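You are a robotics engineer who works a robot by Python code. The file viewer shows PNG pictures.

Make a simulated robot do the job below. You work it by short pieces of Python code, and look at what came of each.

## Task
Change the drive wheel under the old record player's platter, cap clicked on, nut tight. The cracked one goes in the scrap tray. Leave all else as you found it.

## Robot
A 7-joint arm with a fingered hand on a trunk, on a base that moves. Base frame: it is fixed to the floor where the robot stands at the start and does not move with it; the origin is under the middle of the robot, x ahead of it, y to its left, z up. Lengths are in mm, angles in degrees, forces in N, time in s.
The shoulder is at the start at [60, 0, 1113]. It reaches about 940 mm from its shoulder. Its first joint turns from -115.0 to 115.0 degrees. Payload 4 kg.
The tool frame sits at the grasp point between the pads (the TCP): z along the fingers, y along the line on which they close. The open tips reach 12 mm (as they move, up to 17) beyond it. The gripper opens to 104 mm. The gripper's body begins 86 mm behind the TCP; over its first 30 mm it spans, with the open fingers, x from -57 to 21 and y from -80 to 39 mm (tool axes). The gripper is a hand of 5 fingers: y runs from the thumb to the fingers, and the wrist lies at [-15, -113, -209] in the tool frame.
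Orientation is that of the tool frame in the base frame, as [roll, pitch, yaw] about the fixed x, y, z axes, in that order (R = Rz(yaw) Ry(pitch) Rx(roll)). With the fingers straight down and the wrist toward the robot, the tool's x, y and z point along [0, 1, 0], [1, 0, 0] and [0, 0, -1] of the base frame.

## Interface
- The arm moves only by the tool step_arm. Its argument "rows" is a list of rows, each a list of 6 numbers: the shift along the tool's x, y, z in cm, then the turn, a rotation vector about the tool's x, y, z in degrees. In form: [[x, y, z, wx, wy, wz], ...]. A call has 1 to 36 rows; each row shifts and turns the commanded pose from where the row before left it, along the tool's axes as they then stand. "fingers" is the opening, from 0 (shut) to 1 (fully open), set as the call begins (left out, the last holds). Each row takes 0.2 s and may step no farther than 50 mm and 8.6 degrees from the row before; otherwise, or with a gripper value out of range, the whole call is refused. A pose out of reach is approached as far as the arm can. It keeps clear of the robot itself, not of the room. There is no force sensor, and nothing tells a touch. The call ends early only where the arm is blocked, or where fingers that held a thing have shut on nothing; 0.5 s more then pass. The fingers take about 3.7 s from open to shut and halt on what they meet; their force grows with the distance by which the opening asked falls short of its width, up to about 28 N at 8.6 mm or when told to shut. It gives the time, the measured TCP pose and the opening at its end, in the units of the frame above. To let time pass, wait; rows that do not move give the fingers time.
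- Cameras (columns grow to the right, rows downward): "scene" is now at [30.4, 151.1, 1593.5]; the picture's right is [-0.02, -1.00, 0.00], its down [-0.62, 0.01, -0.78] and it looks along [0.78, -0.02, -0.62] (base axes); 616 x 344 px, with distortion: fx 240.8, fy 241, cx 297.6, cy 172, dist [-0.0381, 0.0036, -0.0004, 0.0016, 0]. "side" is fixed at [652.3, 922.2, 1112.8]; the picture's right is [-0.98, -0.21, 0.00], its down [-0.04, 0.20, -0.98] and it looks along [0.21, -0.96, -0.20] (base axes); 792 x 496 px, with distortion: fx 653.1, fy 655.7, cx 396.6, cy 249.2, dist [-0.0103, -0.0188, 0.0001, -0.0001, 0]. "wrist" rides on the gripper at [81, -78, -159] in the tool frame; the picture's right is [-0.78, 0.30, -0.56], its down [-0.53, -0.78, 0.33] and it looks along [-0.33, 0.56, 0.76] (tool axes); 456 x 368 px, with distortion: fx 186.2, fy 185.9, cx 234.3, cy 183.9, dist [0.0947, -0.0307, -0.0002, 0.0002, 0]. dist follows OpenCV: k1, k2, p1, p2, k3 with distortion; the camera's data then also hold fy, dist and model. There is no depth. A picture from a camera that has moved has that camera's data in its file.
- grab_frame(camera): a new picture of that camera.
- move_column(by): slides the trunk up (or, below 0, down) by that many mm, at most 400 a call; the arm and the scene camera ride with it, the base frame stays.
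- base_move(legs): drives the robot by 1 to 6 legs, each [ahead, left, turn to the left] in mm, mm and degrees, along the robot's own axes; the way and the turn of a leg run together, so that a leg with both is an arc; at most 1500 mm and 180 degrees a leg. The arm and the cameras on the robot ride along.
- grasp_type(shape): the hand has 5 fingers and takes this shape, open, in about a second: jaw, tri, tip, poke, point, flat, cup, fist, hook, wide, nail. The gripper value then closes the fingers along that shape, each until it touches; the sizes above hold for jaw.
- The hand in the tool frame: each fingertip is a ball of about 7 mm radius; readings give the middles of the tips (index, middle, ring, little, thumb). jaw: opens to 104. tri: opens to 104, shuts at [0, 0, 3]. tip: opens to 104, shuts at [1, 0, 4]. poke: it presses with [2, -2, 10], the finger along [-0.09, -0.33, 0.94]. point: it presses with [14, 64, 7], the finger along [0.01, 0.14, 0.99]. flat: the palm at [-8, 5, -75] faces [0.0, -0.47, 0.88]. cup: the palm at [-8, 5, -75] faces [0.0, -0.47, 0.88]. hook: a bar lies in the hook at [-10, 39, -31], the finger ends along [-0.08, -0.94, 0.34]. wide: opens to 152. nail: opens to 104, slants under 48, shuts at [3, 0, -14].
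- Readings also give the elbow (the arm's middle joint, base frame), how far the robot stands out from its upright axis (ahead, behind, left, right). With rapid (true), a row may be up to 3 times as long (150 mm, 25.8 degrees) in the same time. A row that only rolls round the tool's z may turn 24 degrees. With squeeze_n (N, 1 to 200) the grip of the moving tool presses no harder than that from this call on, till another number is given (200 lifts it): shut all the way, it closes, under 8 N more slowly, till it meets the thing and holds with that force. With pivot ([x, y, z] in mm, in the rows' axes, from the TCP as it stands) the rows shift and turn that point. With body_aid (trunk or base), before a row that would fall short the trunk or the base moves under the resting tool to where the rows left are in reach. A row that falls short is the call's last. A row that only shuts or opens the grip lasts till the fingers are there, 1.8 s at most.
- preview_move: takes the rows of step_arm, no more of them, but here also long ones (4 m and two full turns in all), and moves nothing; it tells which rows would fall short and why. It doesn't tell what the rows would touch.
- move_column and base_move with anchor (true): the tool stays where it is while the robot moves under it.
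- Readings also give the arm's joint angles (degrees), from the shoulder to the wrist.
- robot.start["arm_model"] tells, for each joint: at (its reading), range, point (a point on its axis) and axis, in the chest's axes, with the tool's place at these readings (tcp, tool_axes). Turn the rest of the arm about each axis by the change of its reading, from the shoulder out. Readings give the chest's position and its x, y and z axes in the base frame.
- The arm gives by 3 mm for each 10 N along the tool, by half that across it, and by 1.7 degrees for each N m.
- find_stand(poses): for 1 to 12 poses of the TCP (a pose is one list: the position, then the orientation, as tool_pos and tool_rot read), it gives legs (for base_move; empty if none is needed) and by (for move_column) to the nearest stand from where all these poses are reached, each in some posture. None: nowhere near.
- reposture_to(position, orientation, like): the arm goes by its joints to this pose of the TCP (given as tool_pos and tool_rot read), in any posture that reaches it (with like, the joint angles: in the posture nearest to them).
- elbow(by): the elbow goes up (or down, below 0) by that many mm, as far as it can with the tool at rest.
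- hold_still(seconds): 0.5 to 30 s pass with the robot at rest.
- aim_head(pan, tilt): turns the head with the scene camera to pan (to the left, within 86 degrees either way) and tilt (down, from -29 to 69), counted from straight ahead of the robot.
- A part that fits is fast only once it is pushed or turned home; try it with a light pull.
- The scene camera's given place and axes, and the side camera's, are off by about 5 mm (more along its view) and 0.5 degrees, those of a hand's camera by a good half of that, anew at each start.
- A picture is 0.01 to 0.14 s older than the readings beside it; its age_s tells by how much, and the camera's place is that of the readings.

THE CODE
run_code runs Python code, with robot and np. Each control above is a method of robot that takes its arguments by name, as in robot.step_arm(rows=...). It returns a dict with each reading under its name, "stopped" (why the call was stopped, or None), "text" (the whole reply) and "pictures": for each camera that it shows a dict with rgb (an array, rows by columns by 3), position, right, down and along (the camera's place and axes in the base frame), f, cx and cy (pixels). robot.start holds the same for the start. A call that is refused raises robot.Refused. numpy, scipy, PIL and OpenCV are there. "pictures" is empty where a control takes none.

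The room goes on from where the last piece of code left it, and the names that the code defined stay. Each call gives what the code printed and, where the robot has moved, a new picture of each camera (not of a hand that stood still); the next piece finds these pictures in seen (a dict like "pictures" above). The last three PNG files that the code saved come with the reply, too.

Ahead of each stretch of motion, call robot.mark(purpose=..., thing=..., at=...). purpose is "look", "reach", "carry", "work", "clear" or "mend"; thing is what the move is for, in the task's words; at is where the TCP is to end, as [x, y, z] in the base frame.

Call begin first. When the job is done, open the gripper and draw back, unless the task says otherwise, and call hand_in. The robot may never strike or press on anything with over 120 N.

Request:
begin()

```text
The code runs in /workdir/runs/start0.
time: 0.0
tool_pos: [499.2, -91.9, 977.5]
tool_rot: [-179.8, 0.1, 90.1]
width: 103.8
shape: jaw
fingertips: [[6.2, 58.2, 3.1], [-10.9, 58.0, 3.7], [-27.6, 58.8, -0.4], [-43.3, 56.9, -19.1], [-0.2, -58.9, 2.4]]
joint angles: [52.7, 22.1, 39.6, 120.0, -16.6, 7.5, -3.9]
elbow: [139.6, -104.9, 1437.0]
trunk travel left (down, up): [-693.0, 297.0]
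robot x, y, heading: [2.9, 2.2, -0.2]
stands out: [575.0, 276.0, 276.0, 276.0]
chest position: [0.9, 0.1, 1111.1]
chest axes: [[1.0, 0.0, -0.001], [0.0, 1.0, -0.0001], [0.001, 0.0001, 1.0]]
head pan, tilt: [-1.2, 38.5]
at 0 s; pictures: scene, wrist, side
```

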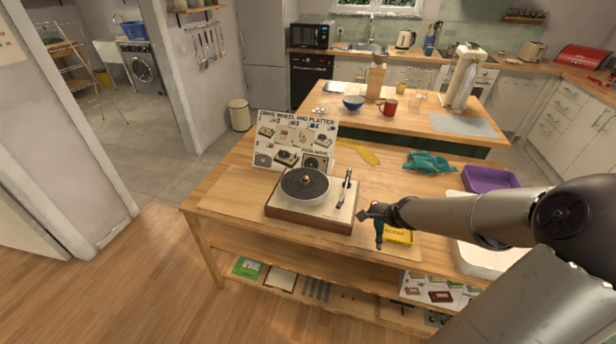

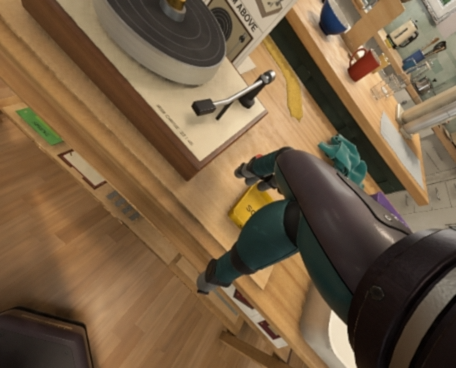

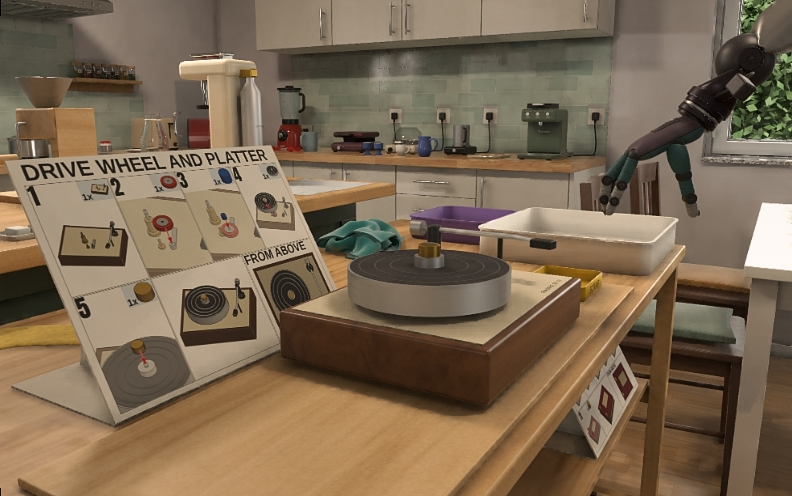

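```python
from PIL import Image
import cv2
print(robot.start.keys())
P=robot.start['pictures']
for k,v in P.items():
    print(k,{a:(b if a!='rgb' else b.shape) for a,b in v.items()})
def crop(p,box,s,name):
    im=Image.fromarray(p['rgb']).crop(box)
    im=im.resize((int(im.width*s),int(im.height*s)),Image.LANCZOS); im.save(name)
crop(P['side'],(0,140,340,430),4,'a.png')
crop(P['scene'],(230,95,470,275),5,'b.png')
crop(P['side'],(270,190,690,420),3,'c.png')
print(robot.start['arm_model'])
```

```text
dict_keys(['stopped', 'text', 'time', 'tool_pos', 'tool_rot', 'width', 'shape', 'fingertips', 'joint angles', 'elbow', 'trunk travel left (down, up)', 'robot x, y, heading', 'stands out', 'chest position', 'chest axes', 'head pan, tilt', 'pictures', 'arm_model'])
scene {'position': array([  30.4,  151.1, 1593.5]), 'right': array([-2.070e-02, -9.998e-01,  1.000e-04]), 'down': array([-0.6229,  0.0128, -0.7822]), 'along': array([ 0.7821, -0.0162, -0.623 ]), 'f': 240.8, 'cx': 297.6, 'cy': 172.0, 'fy': 241.0, 'dist': array([-0.0381,  0.0036, -0.0004,  0.0016,  0.    ]), 'model': 'radial', 'age_s': 0.023, 'rgb': (344, 616, 3)}
wrist {'position': array([ 420.1,  -11.6, 1136.1]), 'right': array([ 0.2973, -0.7755,  0.5569]), 'down': array([-0.7771, -0.5354, -0.3308]), 'along': array([ 0.5547, -0.3344, -0.7619]), 'f': 186.2, 'cx': 234.3, 'cy': 183.9, 'fy': 185.9, 'dist': array([ 0.0947, -0.0307, -0.0002,  0.0002,  0.    ]), 'model': 'radial', 'age_s': 0.038, 'rgb': (368, 456, 3)}
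side {'position': array([ 652.3,  922.2, 1112.8]), 'right': array([-0.977 , -0.2134,  0.    ]), 'down': array([-0.0429,  0.1964, -0.9796]), 'along': array([ 0.2091, -0.957 , -0.2011]), 'f': 653.1, 'cx': 396.6, 'cy': 249.2, 'fy': 655.7, 'dist': array([-0.0103, -0.0188,  0.0001, -0.0001,  0.    ]), 'model': 'radial', 'age_s': 0.037, 'rgb': (496, 792, 3)}
{'at': [52.74, 22.06, 39.58, 119.99, -16.63, 7.45, -3.91], 'range': [[-112.0, 112.0], [-18.0, 155.0], [-147.0, 147.0], [2.0, 152.0], [-164.0, 164.0], [-115.0, 115.0], [-172.0, 172.0]], 'point': [[59.0, -0.1, -99.8], [58.9, -0.1, 0.2], [82.6, -31.5, 97.5], [138.1, -104.8, 324.6], [216.6, -105.8, 244.7], [383.4, -107.8, 74.9], [425.6, -107.8, 19.1]], 'axis': [[0.001, 0.0001, -1.0], [0.7959, 0.6054, 0.0009], [0.2265, -0.2991, 0.927], [0.2556, 0.9366, 0.2397], [0.7008, -0.0087, -0.7133], [0.0544, 0.9977, 0.0412], [0.6026, 0.0001, -0.798]], 'slides': [False, False, False, False, False, False, False], 'tcp': [497.1, -92.8, -134.2], 'tool_axes': [[-0.0001, 1.0, 0.0001], [1.0, 0.0001, 0.001], [0.001, 0.0001, -1.0]]}
at 0 s; pictures: a.png, b.png, c.png
```

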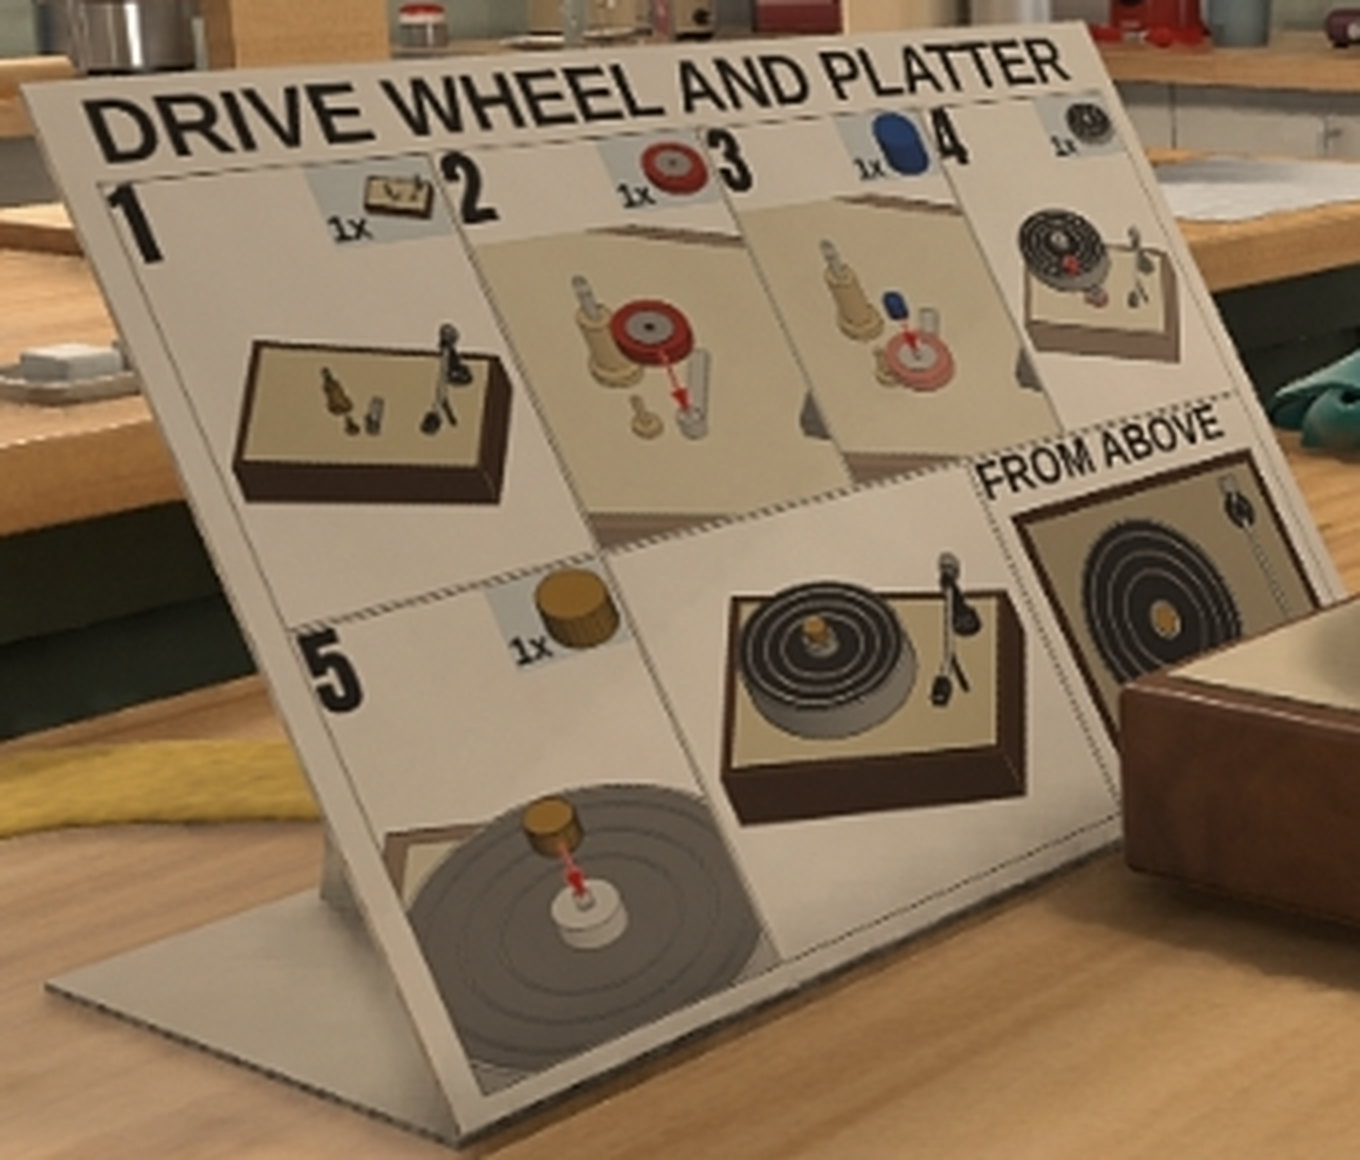

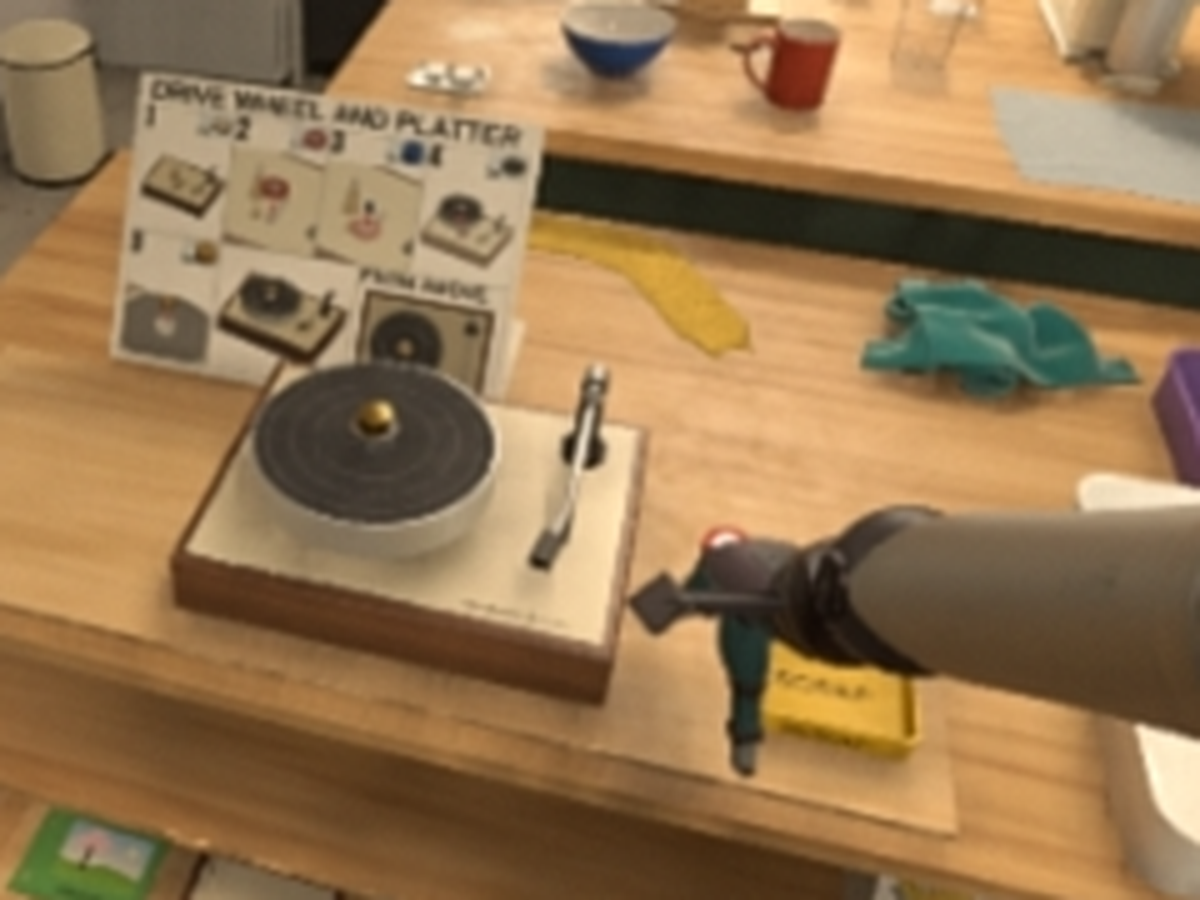

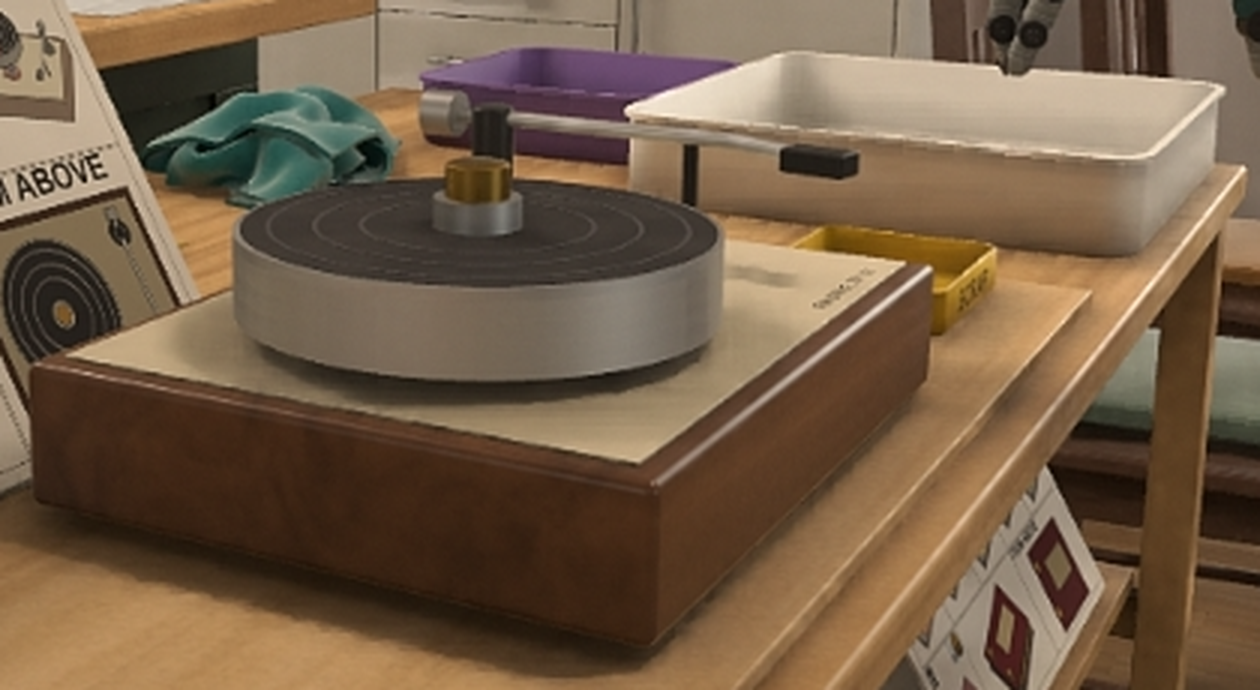

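```python
from scipy.spatial.transform import Rotation as Rot
from scipy.optimize import least_squares
from PIL import ImageDraw
def K(p): return np.array([[p['f'],0,p['cx']],[0,p.get('fy',p['f']),p['cy']],[0,0,1.]])
def Rc(p):
    R=np.array([p['right'],p['down'],p['along']],float); u,s,vt=np.linalg.svd(R); return u@vt
def ray(p,uv):
    n=cv2.undistortPointsIter(np.array([[uv]],float),K(p),np.array(p['dist'],float),None,None,(3,100,1e-9))[0,0]
    d=Rc(p).T@np.array([n[0],n[1],1]); return np.array(p['position'],float),d/np.linalg.norm(d)
def proj(p,X):
    X=np.atleast_2d(np.array(X,float)); c=(X-p['position'])@Rc(p).T
    uv,_=cv2.projectPoints(c,np.zeros(3),np.zeros(3),K(p),np.array(p['dist'],float)); return uv[:,0].squeeze()
def onz(p,uv,z):
    o,d=ray(p,uv); return o+d*(z-o[2])/d[2]
def tri(*obs):
    A=np.zeros((3,3));b=np.zeros(3);rs=[]
    for p,uv in obs:
        o,d=ray(p,uv);M=np.eye(3)-np.outer(d,d);A+=M;b+=M@o;rs.append((o,M))
    X=np.linalg.solve(A,b); return X.round(1),[round(float(np.linalg.norm(M@(X-o))),1) for o,M in rs]
def zoom(p,box,s,name,pts=None,curves=None,grid=10):
    im=Image.fromarray(p['rgb']).crop(box); im=im.resize((int(im.width*s),int(im.height*s)),Image.BICUBIC)
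    d=ImageDraw.Draw(im)
    f=lambda u,v:((u-box[0]+.5)*s,(v-box[1]+.5)*s)
    if grid:
        for u in range((box[0]//grid+1)*grid,box[2],grid):
            x,_=f(u,0); d.line([x,0,x,8],fill='cyan'); d.text((x+2,8),str(u),fill='cyan')
        for v in range((box[1]//grid+1)*grid,box[3],grid):
            _,y=f(0,v); d.line([0,y,8,y],fill='cyan'); d.text((10,y-5),str(v),fill='cyan')
    if pts is not None:
        for q in np.atleast_2d(pts):
            x,y=f(*q); d.line([x-5,y,x+5,y],fill='lime'); d.line([x,y-5,x,y+5],fill='lime')
    for c in (curves or []):
        d.line([f(*q) for q in c],fill='lime',width=1)
    im.save(name); return im
def circ(c,r,n=60):
    t=np.linspace(0,2*np.pi,n); return np.c_[c[0]+r*np.cos(t),c[1]+r*np.sin(t),np.full(n,c[2])]
def avg(cam,n=6):
    fr=[robot.grab_frame(camera=cam) for i in range(n)]
    fr=[f['pictures'][cam] if 'pictures' in f else f for f in fr]
    p=dict(fr[-1]); p['rgb']=np.mean([f['rgb'].astype(float) for f in fr],0).round().astype(np.uint8); return p
S0={c:avg(c) for c in ['scene','side','wrist']}
print([np.abs(S0[c]['rgb'].astype(float)-P[c]['rgb']).mean() for c in S0])
zoom(S0['side'],(400,220,470,280),14,'a.png')
zoom(S0['scene'],(260,155,370,240),10,'b.png')
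zoom(S0['wrist'],(60,0,320,240),4,'c.png',grid=20)
```

```text
[np.float64(0.6425283776301218), np.float64(0.6196202617573585), np.float64(0.8335597826086957)]
at 0 s; pictures: a.png, b.png, c.png
```

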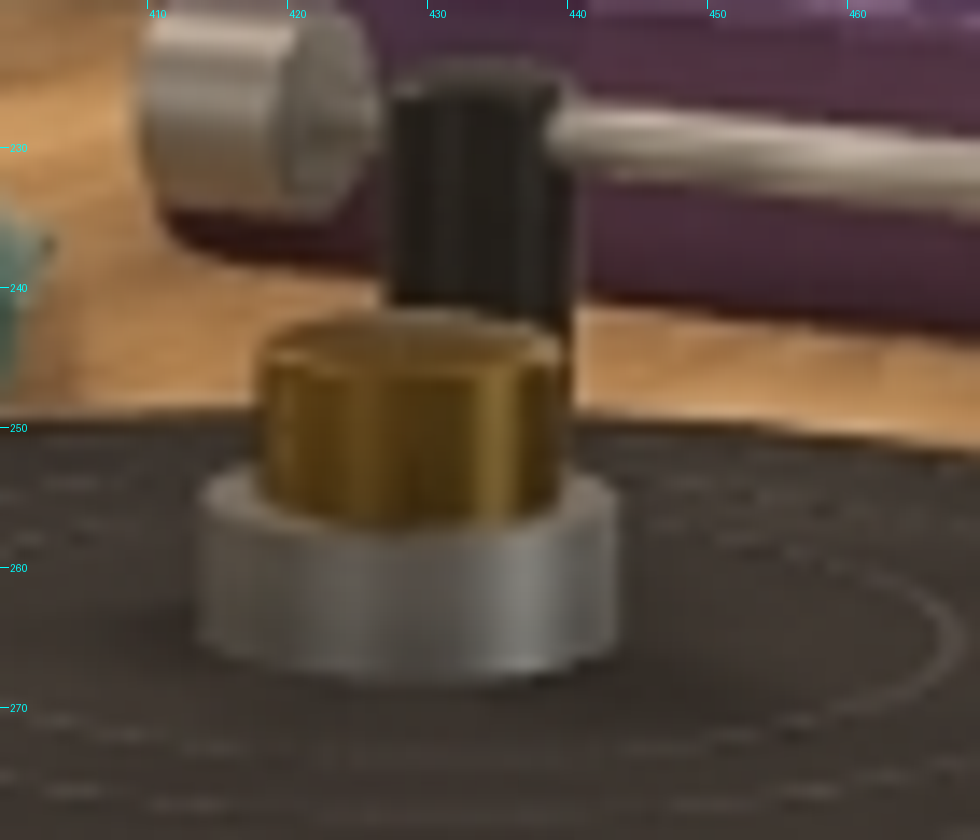

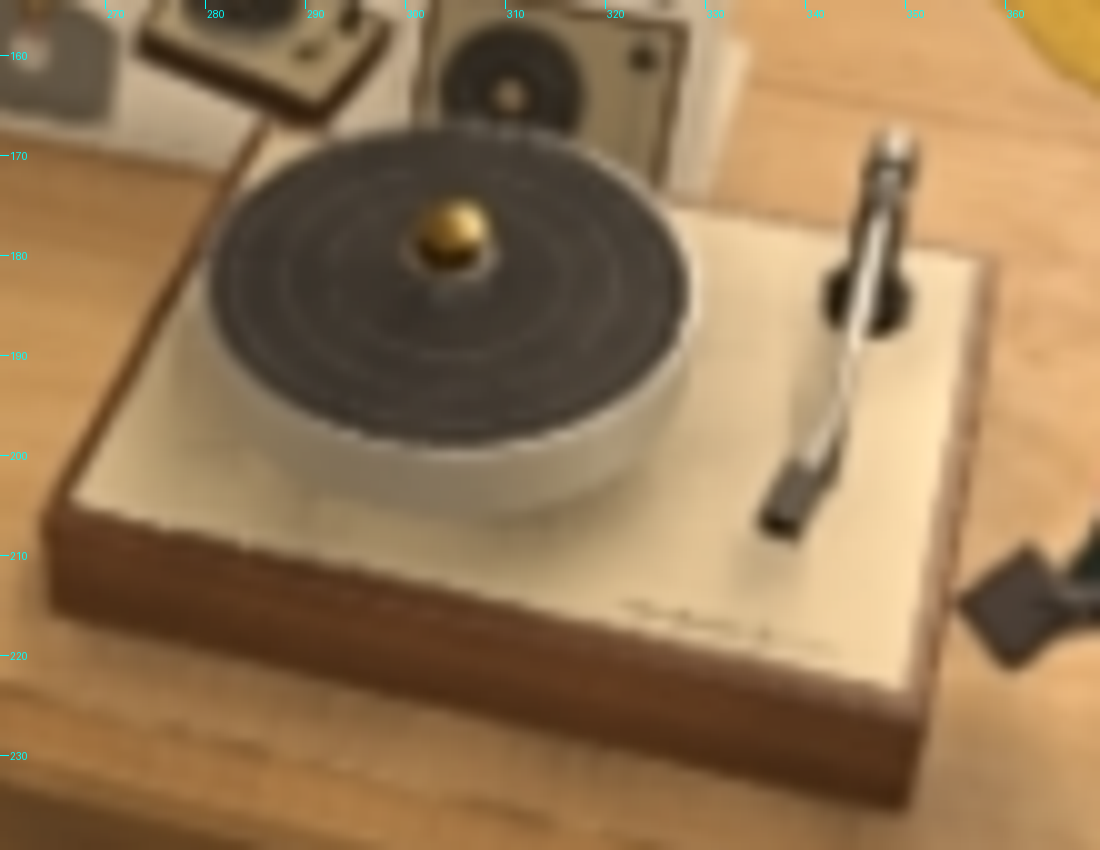

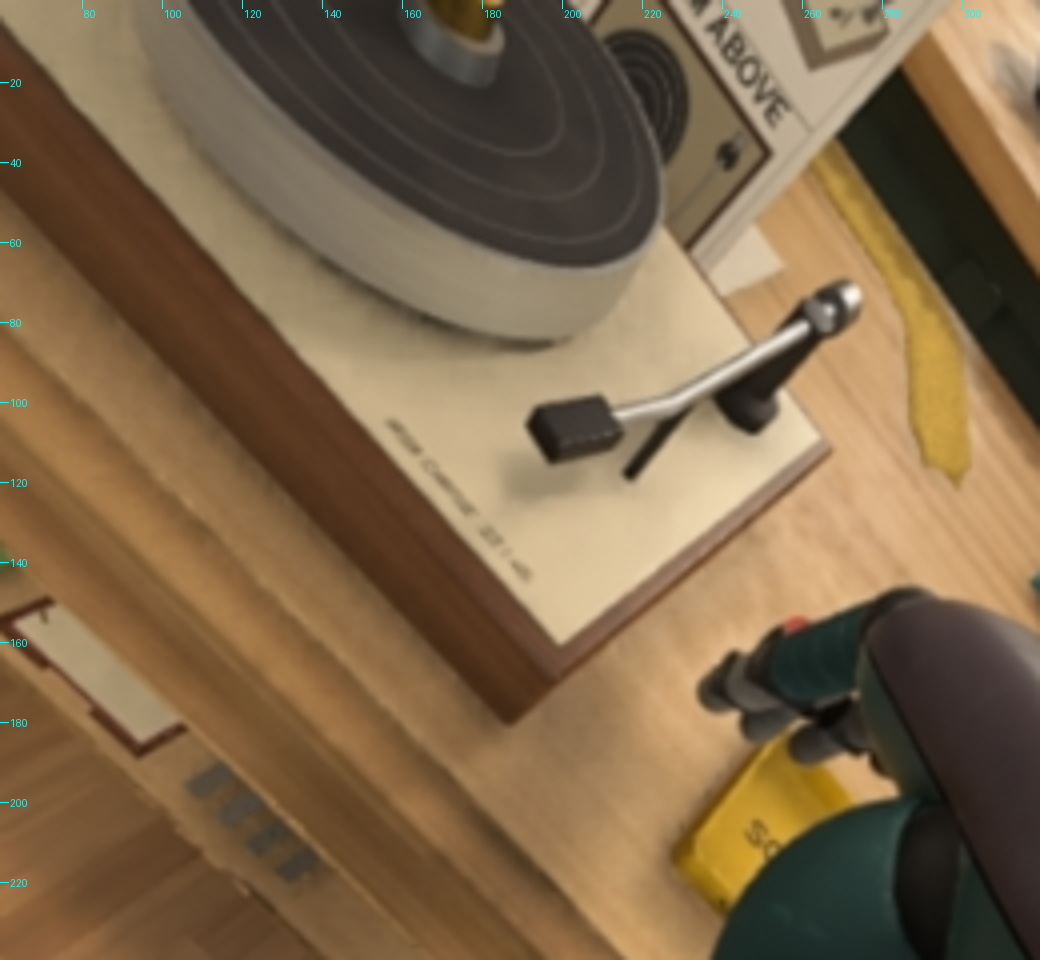

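```python
sc,sd,wr=S0['scene'],S0['side'],S0['wrist']
print('nut top',tri((sc,(304.7,177.2)),(sd,(428.6,244.2))))
# plate corners
print('front right plate',tri((sc,(349.8,223.5)),(sd,(270+905/3-.5,190+262/3-.5)),(wr,(199.5,160.5))))
print('front left plate',tri((sc,(266.2,204.1)),(sd,(270+641/3-.5,190+463/3-.5))))
print('back left plate',tri((sc,(287,167)),(sd,(270+68/3-.5,190+354/3-.5))))
print('back right plate',tri((sc,(357.3,180.5)),(wr,(264,109))))
print('headshell',tri((sc,(338.5,204)),(sd,(270+820/3-.5,190+155/3-.5)),(wr,(203,104))))
print('plinth bottom FR',tri((sc,(350,235.3)),(sd,(270+929/3-.5,190+380/3-.5)),(wr,(187,180.5))))
print('mat corner',tri((sc,(230+957/5-.5,95+833/5-.5)),(sd,(270+1090/3-.5,190+291/3-.5))))
zoom(sd,(330,225,530,335),7,'a.png')
zoom(sd,(460,230,700,420),5,'b.png')
zoom(sc,(170,100,480,290),4,'c.png',grid=20)
```

```text
nut top (array([791.3, 106.1, 953.4]), [4.7, 4.7])
front right plate (array([603.7, -52. , 882. ]), [6.0, 5.3, 2.4])
front left plate (array([707.3, 265.1, 882.4]), [6.6, 6.6])
back left plate (array([951.4, 183.2, 882.9]), [6.7, 6.7])
back right plate (array([ 870.5, -137.5,  868.2]), [5.2, 5.2])
headshell (array([646.8,  -9.3, 942.1]), [6.4, 5.1, 3.1])
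plinth bottom FR (array([591.4, -58.4, 822.5]), [8.4, 8.8, 2.2])
mat corner (array([ 482. , -297.1,  811.1]), [6.8, 6.8])
at 0 s; pictures: a.png, b.png, c.png
```

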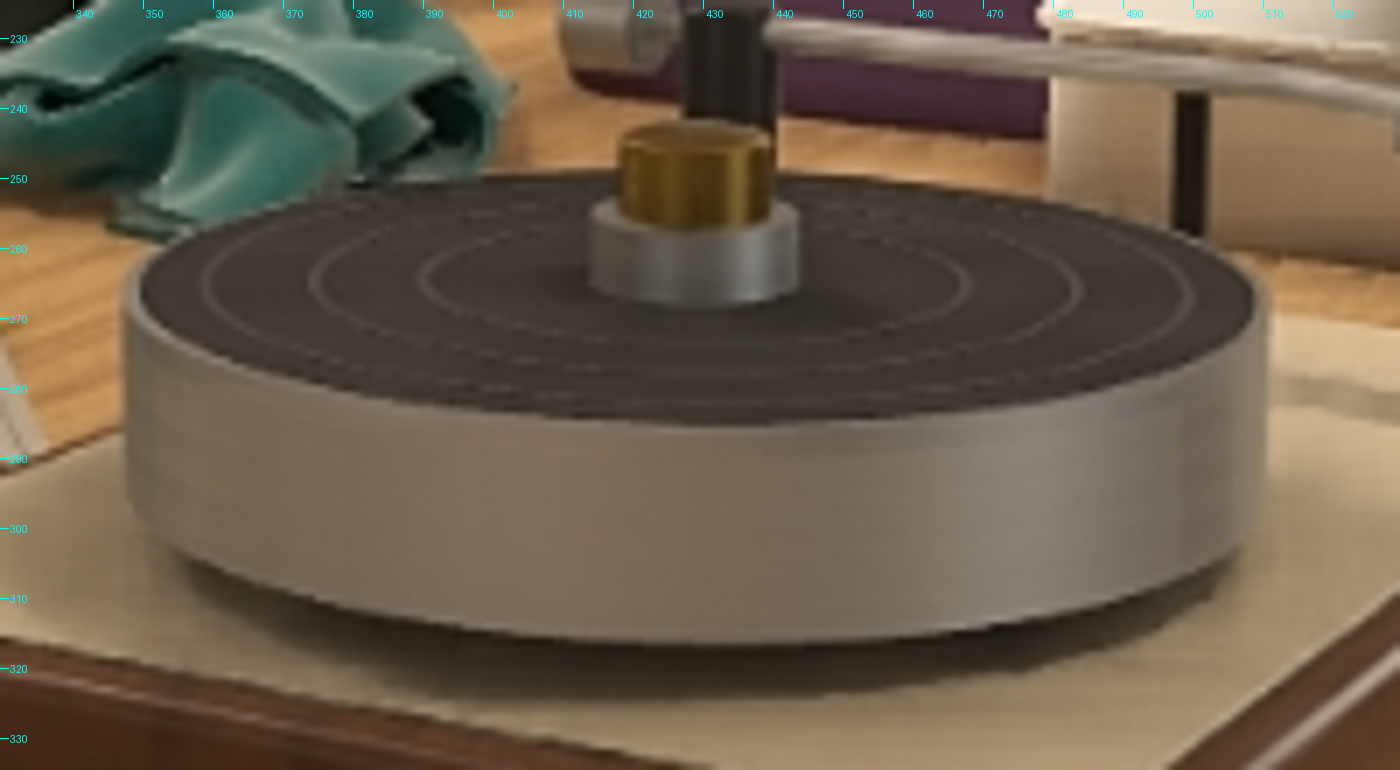

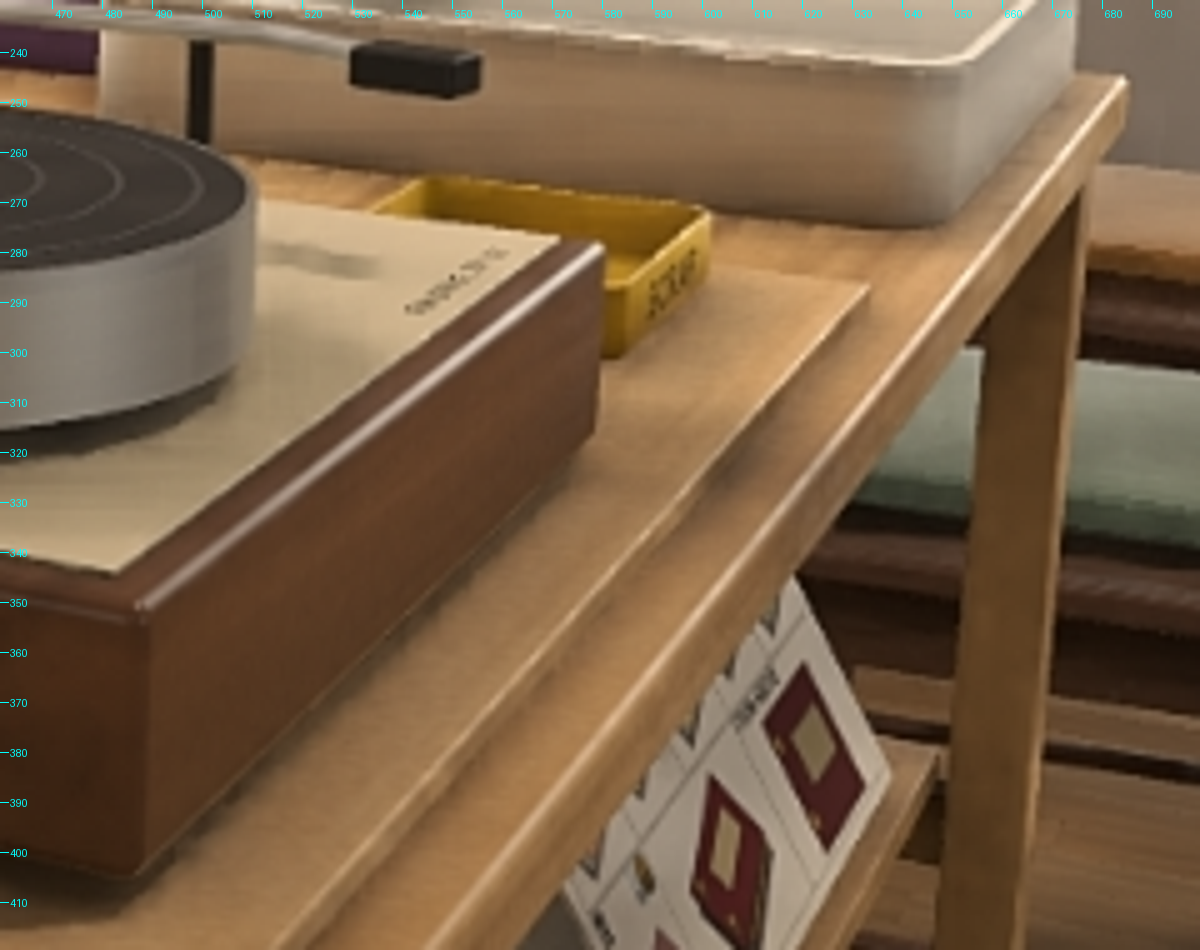

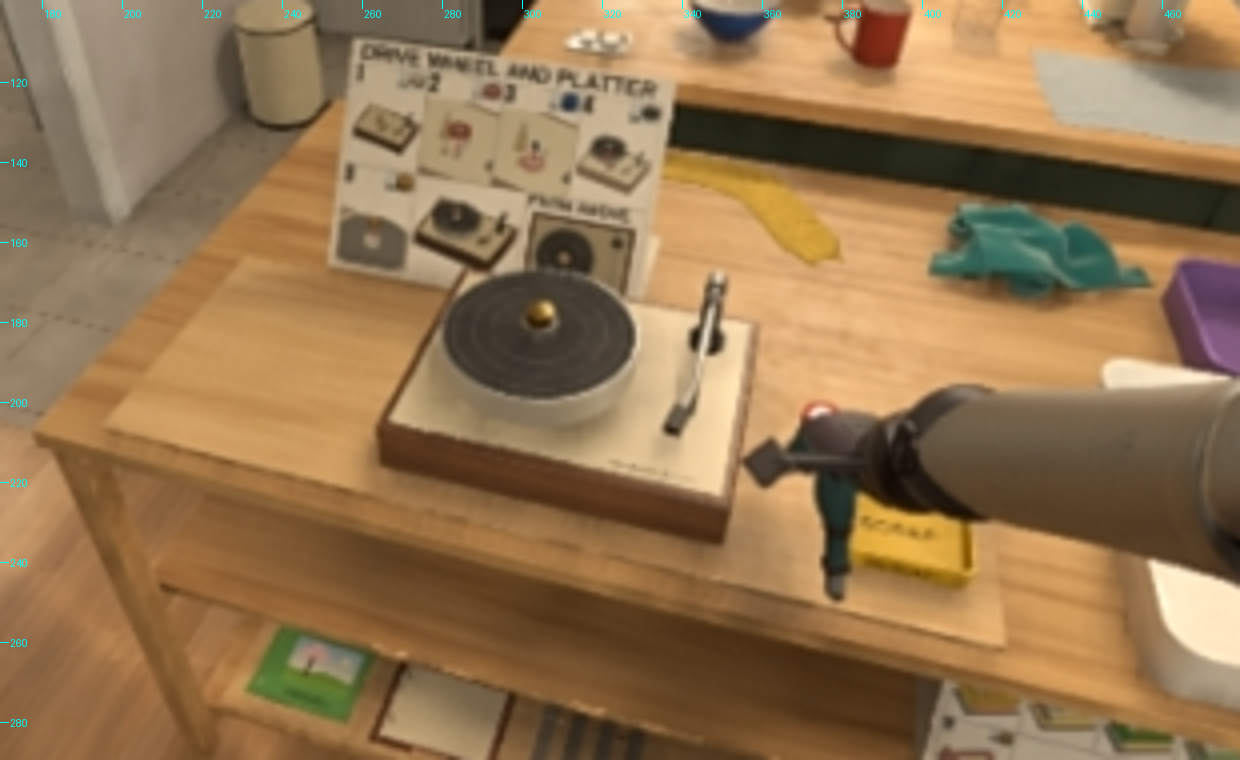

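```python
for n,uv,z in [('tab corner',(178.5,208),806),('tab edge',(420,270),806),('tab edge2',(300,236),806),('mat FL',(196,206),811),('mat BL',(231,163.5),811),('mat FR',(420.5,261),811),('card L',(252,166),808),('wheel',(374.3,203),820),('tray',(396,232),815),('plinth FL',(264.5,215.5),818)]:
    print(n,onz(sc,uv,z).round())
AM=robot.start['arm_model']
q0=np.array(AM['at']);QR=np.array(AM['range']);PT=np.array(AM['point']);AX=np.array(AM['axis']);AX/=np.linalg.norm(AX,axis=1)[:,None]
def fk(q):
    R=np.eye(3);t=np.zeros(3);pts=[]
    for i in range(7):
        pts.append(R@PT[i]+t)
        Ri=Rot.from_rotvec(AX[i]*np.radians(q[i]-q0[i])).as_matrix()
        t=t+R@(PT[i]-Ri@PT[i]);R=R@Ri
    return R@np.array(AM['tcp'])+t,R@np.array(AM['tool_axes']).T,np.array(pts)
def Rdown(psi):
    # psi: heading of tool y (thumb->fingers)
    c,s=np.cos(np.radians(psi)),np.sin(np.radians(psi))
    return np.array([[-s,c,0],[c,s,0],[0,0,-1.]]).T
def ik(p,R,qs):
    def f(q):
        a,B,_=fk(q); return np.r_[a-p,300*Rot.from_matrix(B@R.T).as_rotvec(),0.003*(q-qs)]
    s=least_squares(f,np.clip(qs,QR[:,0]+3.1,QR[:,1]-3.1),bounds=(QR[:,0]+3,QR[:,1]-3),max_nfev=60)
    return s.x,np.linalg.norm(s.fun[:6])
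for d,dz in [(500,-165),(600,-165),(700,-165),(600,-300),(600,-50)]:
    out=[]
    qq,e=ik(np.array([d,0,dz]),Rdown(0),q0)
    for sg in (1,-1):
        q=qq
        for psi in range(0,200,15):
            q2,e=ik(np.array([d,0,dz]),Rdown(sg*psi),q)
            if e>1: break
            q=q2;last=psi
        out.append((sg*last,q.round()))
    print(d,dz,out)
```

```text
tab corner [772. 668. 806.]
tab edge [ 459. -287.  806.]
tab edge2 [614. 130. 806.]
mat FL [778. 590. 811.]
mat BL [1095.  494.  811.]
mat FR [ 490. -300.  811.]
card L [1074.  377.  808.]
wheel [ 773. -206.  820.]
tray [ 617. -252.  815.]
plinth FL [712. 277. 818.]
500 -165 [(195, array([  32.,   71.,   72.,   76.,  -51.,  112., -154.])), (-195, array([-33.,  70., -70.,  75.,  52., 112., 159.]))]
600 -165 [(180, array([   8.,   68.,   29.,   41.,  -20.,  112., -169.])), (-165, array([-19.,  70., -46.,  44.,  27., 111., 153.]))]
700 -165 [(105, array([  15.,   83.,   63.,   15.,  -26.,  101., -104.])), (-120, array([-12.,  80., -24.,  15.,  -7., 108., 122.]))]
600 -300 [(180, array([  15.,   87.,   56.,   38.,  -50.,  107., -162.])), (-180, array([-18.,  89., -62.,  38.,  56., 109., 163.]))]
600 -50 [(135, array([  24.,   64.,   59.,   41.,  -19.,  111., -118.])), (-135, array([-11.,  51.,  -5.,  49., -19., 109., 140.]))]
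at 0 s; pictures: none, as the robot has not moved
```

```python
LOG=[]
def st(r,show=True):
    global last
    last=r;LOG.append(r)
    if show: print({k:r[k] for k in ['stopped','time','tool_pos','tool_rot','width','joint angles']},'\n tips',r['fingertips'])
    return r
robot.mark(purpose='reach',thing='nut',at=[710,20,1037])
st(robot.move_column(by=60))
r=st(robot.base_move(legs=[[220,300,-18]]))
print(r['text'])
r=st(robot.grasp_type(shape='tri'))
```

```text
{'stopped': None, 'time': 1.4, 'tool_pos': [500.1, -93.1, 1037.0], 'tool_rot': [-179.7, 0.1, 90.1], 'width': 103.8, 'joint angles': [52.8, 22.1, 39.6, 119.9, -16.9, 7.6, -3.7]} 
 tips [[6.2, 58.2, 3.1], [-10.9, 58.0, 3.7], [-27.6, 58.8, -0.4], [-43.3, 56.9, -19.1], [-0.2, -58.9, 2.4]]
{'stopped': None, 'time': 4.1, 'tool_pos': [710.1, 16.8, 1036.5], 'tool_rot': [-179.9, 0.0, 71.9], 'width': 103.8, 'joint angles': [52.7, 22.1, 39.6, 119.9, -16.9, 7.6, -3.7]} 
 tips [[6.2, 58.2, 3.1], [-10.9, 58.0, 3.7], [-27.6, 58.8, -0.4], [-43.3, 56.9, -19.1], [-0.2, -58.9, 2.4]]
time: 4.1
tool_pos: [710.1, 16.8, 1036.5]
tool_rot: [-179.9, 0.0, 71.9]
width: 103.8
shape: jaw
fingertips: [[6.2, 58.2, 3.1], [-10.9, 58.0, 3.7], [-27.6, 58.8, -0.4], [-43.3, 56.9, -19.1], [-0.2, -58.9, 2.4]]
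joint angles: [52.7, 22.1, 39.6, 119.9, -16.9, 7.6, -3.7]
elbow: [360.7, 118.4, 1498.1]
trunk travel left (down, up): [-753.0, 237.0]
robot x, y, heading: [264.3, 260.1, -18.2]
stands out: [576.0, 276.0, 276.0, 276.0]
chest position: [266.0, 259.8, 1172.7]
chest axes: [[0.9502, -0.3115, -0.0012], [0.3115, 0.9502, -0.0002], [0.0012, -0.0002, 1.0]]
head pan, tilt: [-1.2, 38.5]
{'stopped': None, 'time': 5.0, 'tool_pos': [710.0, 16.9, 1036.6], 'tool_rot': [-179.9, 0.0, 71.8], 'width': 102.2, 'joint angles': [52.7, 22.1, 39.6, 119.9, -16.9, 7.5, -3.7]} 
 tips [[7.4, 58.0, 2.7], [-9.5, 59.0, 4.2], [-25.1, -8.3, -50.1], [-37.3, -9.0, -56.0], [0.0, -59.8, 1.7]]
at 5 s; pictures: scene, wrist, side
```

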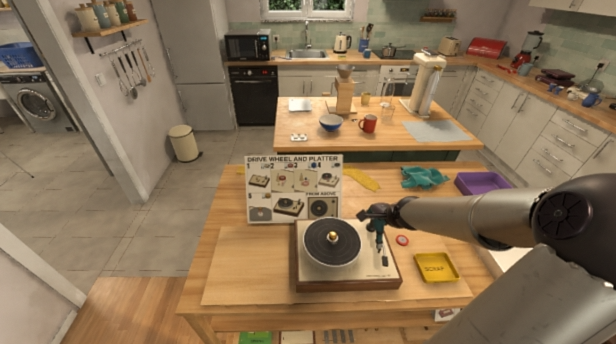

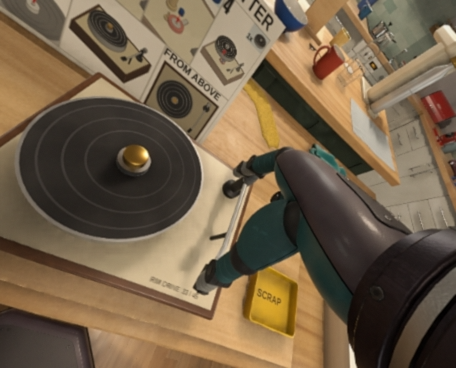

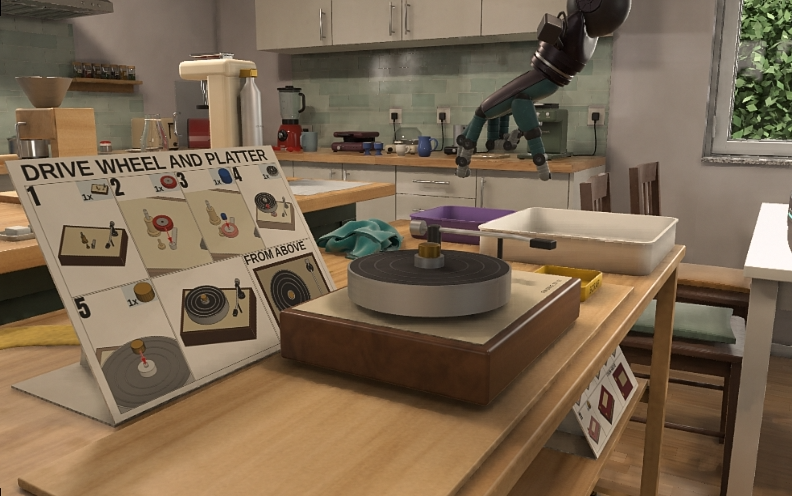

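```python
def snap(cams=('scene','side','wrist'),n=4):
    S={c:avg(c,n) for c in cams}; S['r']=last; SN.append(S); return S
SN=[]; S0['r']=robot.start; SN.append(S0)
S1=snap()
def Rm(r): return Rot.from_euler('xyz',r['tool_rot'],degrees=True).as_matrix()
def tipsW(r): return np.array(r['tool_pos'])+np.array(r['fingertips'])@Rm(r).T
for S in SN:
    r=S['r'];w=S['wrist'];print(Rm(r).T@(w['position']-r['tool_pos']),(Rc(w)@Rm(r)).round(4))
zoom(S1['wrist'],(0,70,270,330),5,'a.png',pts=proj(S1['wrist'],tipsW(last)))
zoom(S1['side'],(440,100,570,200),9,'b.png',pts=proj(S1['side'],tipsW(last)))
zoom(S1['scene'],(230,145,480,315),5,'c.png',pts=proj(S1['scene'],tipsW(last)))
```

```text
[  80.16100158  -79.51335513 -158.46356105] [[-0.777   0.294  -0.5566]
 [-0.5335 -0.7769  0.3344]
 [-0.3341  0.5568  0.7605]]
[  80.70523318  -78.18289864 -159.46378805] [[-0.7767  0.2962 -0.5558]
 [-0.5345 -0.7768  0.333 ]
 [-0.3332  0.5557  0.7617]]
at 5 s; pictures: a.png, b.png, c.png
```

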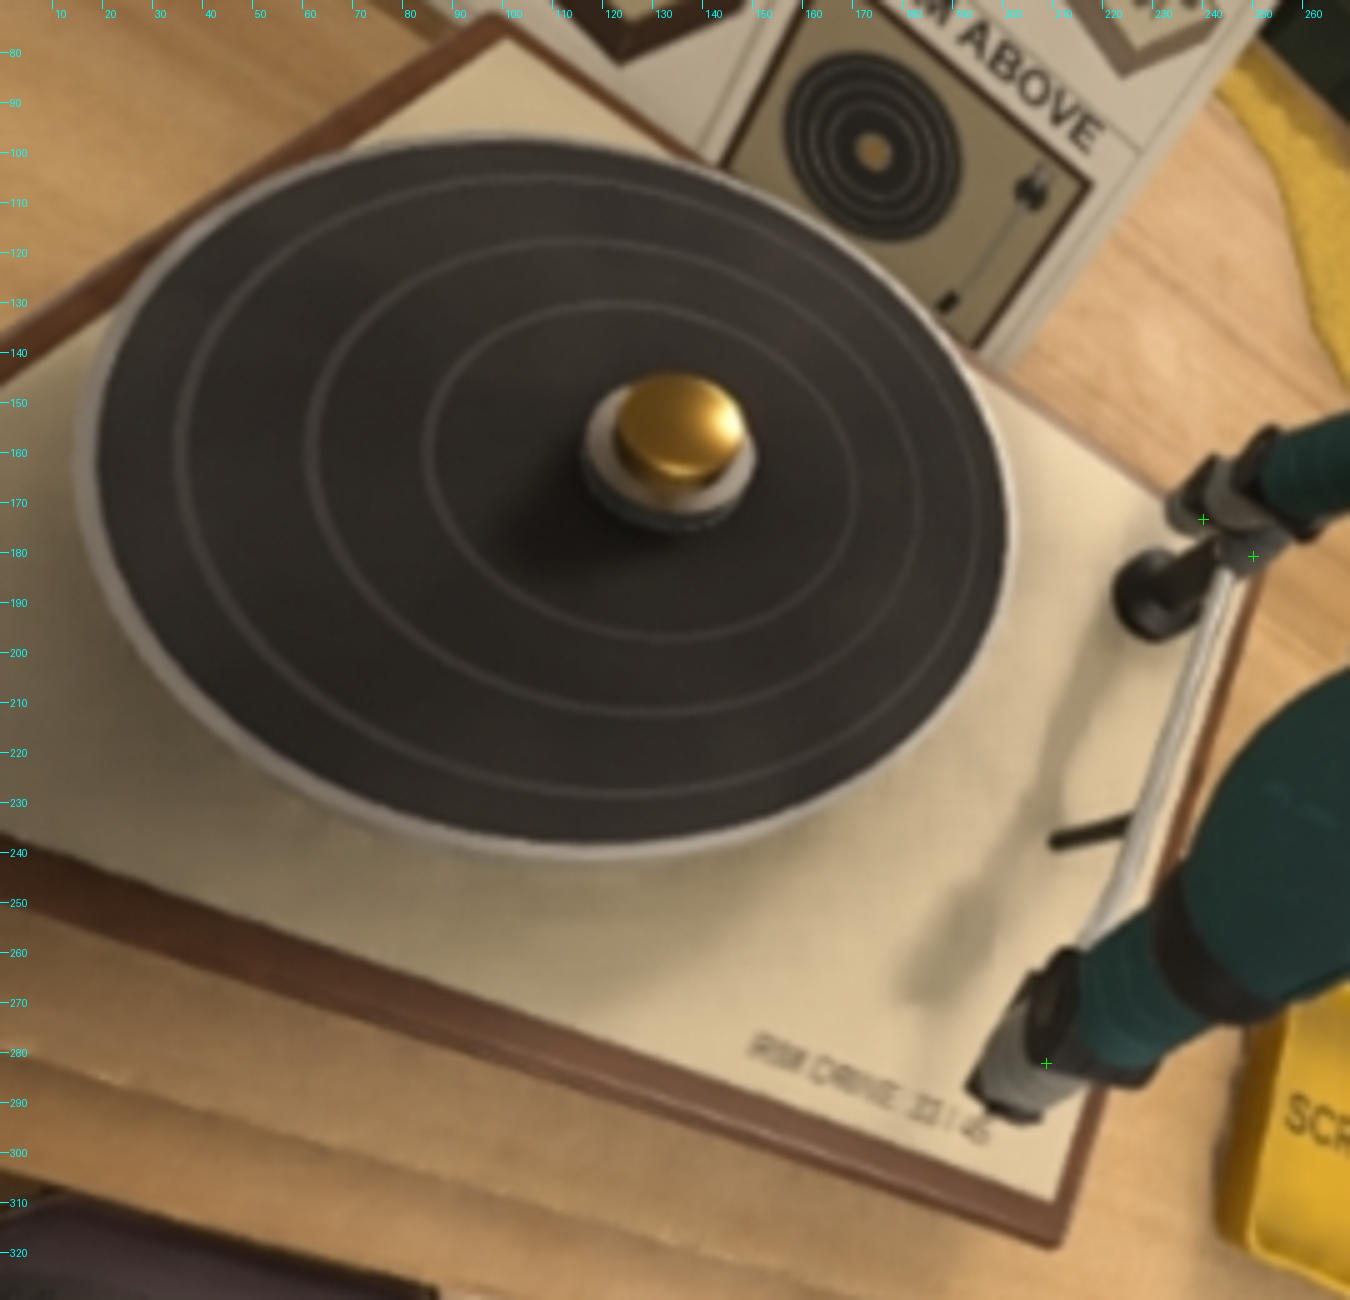

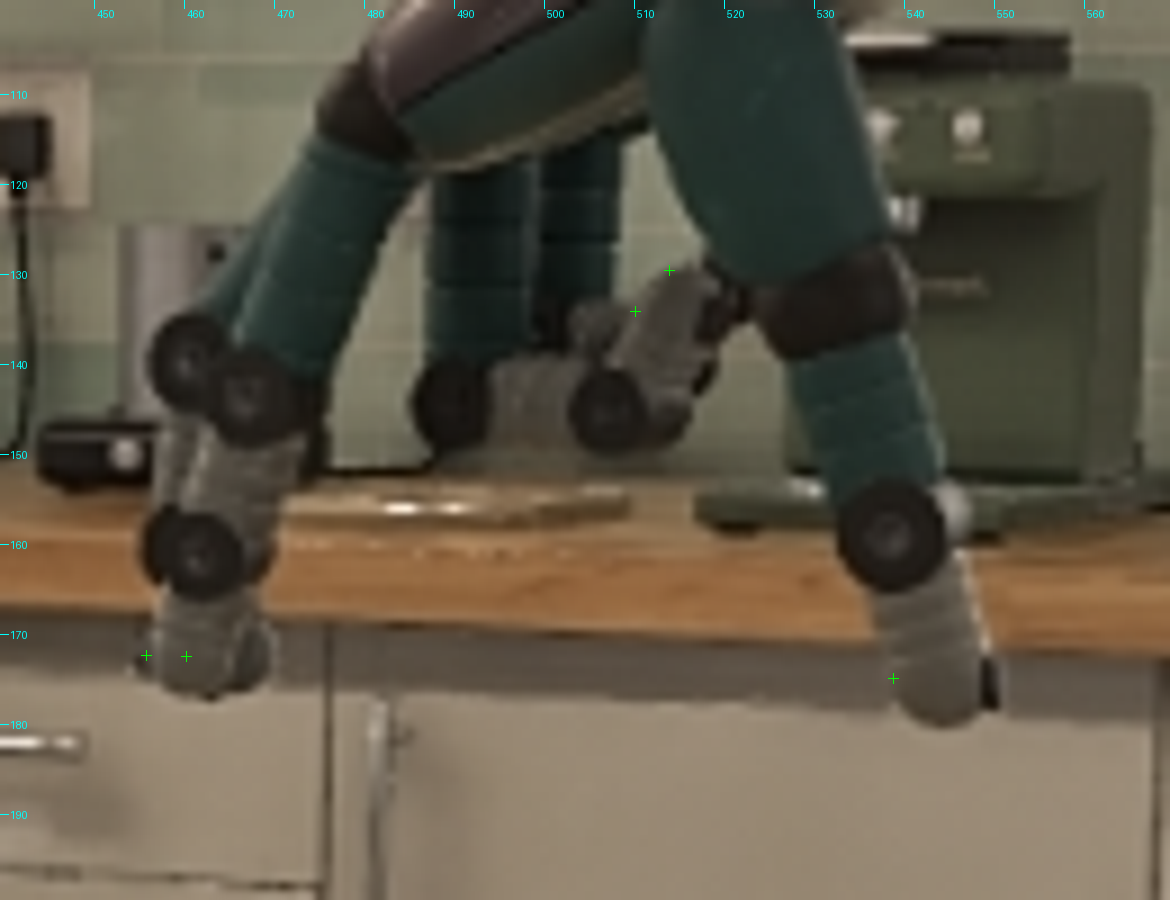

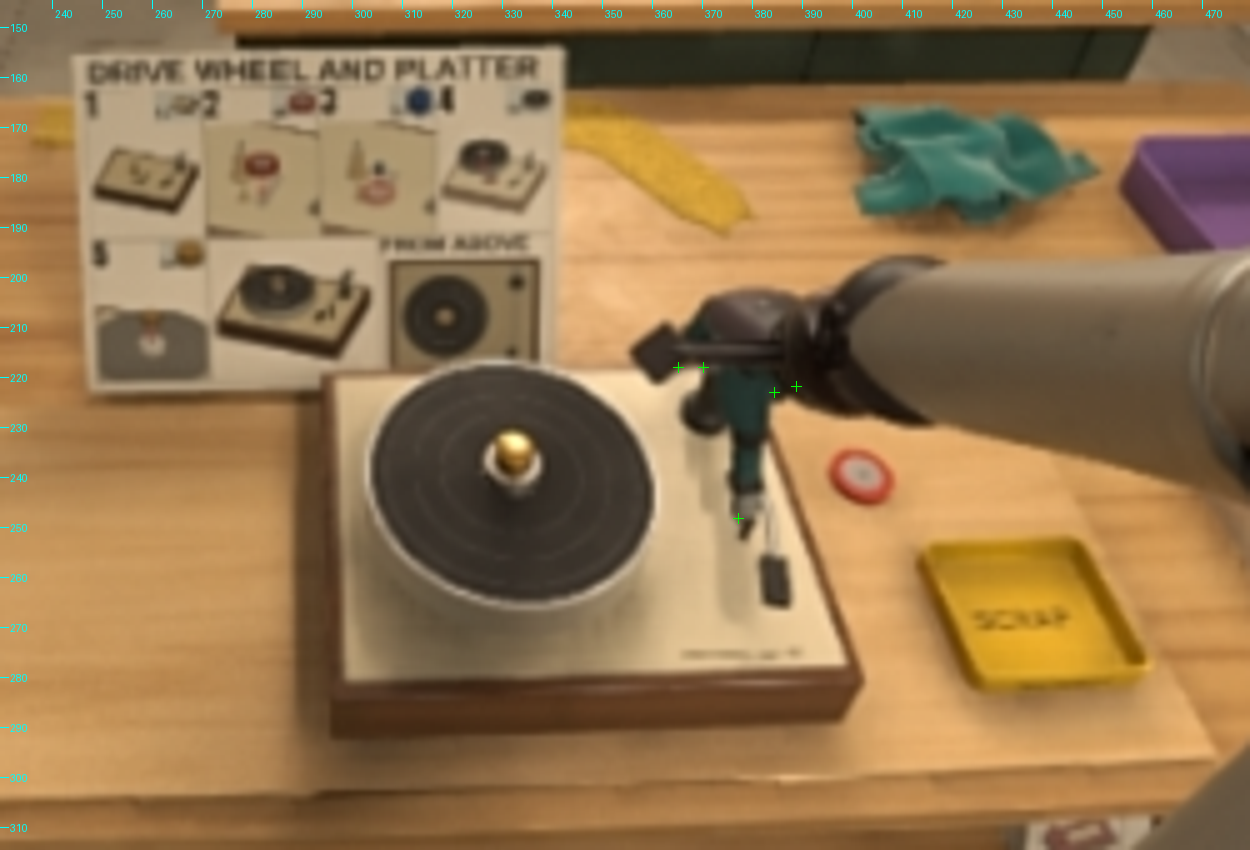

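```python
from scipy.ndimage import map_coordinates,gaussian_filter,gaussian_filter1d
np.set_printoptions(suppress=True,precision=2,linewidth=160)
w=S1['wrist']
print('nut top',tri((w,(135.5,154.2)),(sd,(428.6-4,244.2))),tri((w,(135.5,154.2)),(S1['scene'],(332.3,234.5))))
def fitc(p,uvs,z):
    X=np.array([onz(p,u,z)[:2] for u in uvs]);A=np.c_[2*X,np.ones(len(X))];s=np.linalg.lstsq(A,(X**2).sum(1),rcond=None)[0]
    r=np.sqrt(s[2]+s[0]**2+s[1]**2);return s[:2],r,np.std(np.linalg.norm(X-s[:2],axis=1))
f=lambda L:[(x/5-.5,y/5+70-.5) for x,y in L]
for L in [[(427,450),(615,304),(856,490),(665,639)],[(310,445),(570,240),(918,500),(650,713)],[(181,440),(535,177),(977,510),(620,795)],[(97,440),(500,140),(1007,520),(605,845)]]:
    print(fitc(w,f(L),927))
print(fitc(sd,[(330+x/7-.5,225+y/7-.5) for x,y in [(138,295),(700,170),(1256,300),(700,424),(400,400),(1000,400)]],927))
print(fitc(wr,[(60+x/4-.5,y/4-.5) for x,y in [(190,5),(300,138),(570,268),(661,190),(590,40)]],927))
```

```text
nut top (array([793.2, 113.4, 951.4]), [1.0, 1.0]) (array([782.8, 113.9, 973. ]), [0.2, 0.2])
(array([793.93, 112.51]), np.float64(49.9120110583701), np.float64(0.01409373619904709))
(array([794.14, 112.79]), np.float64(69.60229291118952), np.float64(0.07430502622640878))
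(array([793.98, 112.52]), np.float64(89.45742798392817), np.float64(0.16720741021503624))
(array([793.76, 112.98]), np.float64(100.7337812645692), np.float64(0.2551870564003809))
(array([785.7 , 123.99]), np.float64(100.23792516834658), np.float64(1.165192766414022))
(array([785.47, 110.78]), np.float64(100.08760718163359), np.float64(1.7110948191174247))
at 5 s; pictures: none, as the robot has not moved
```

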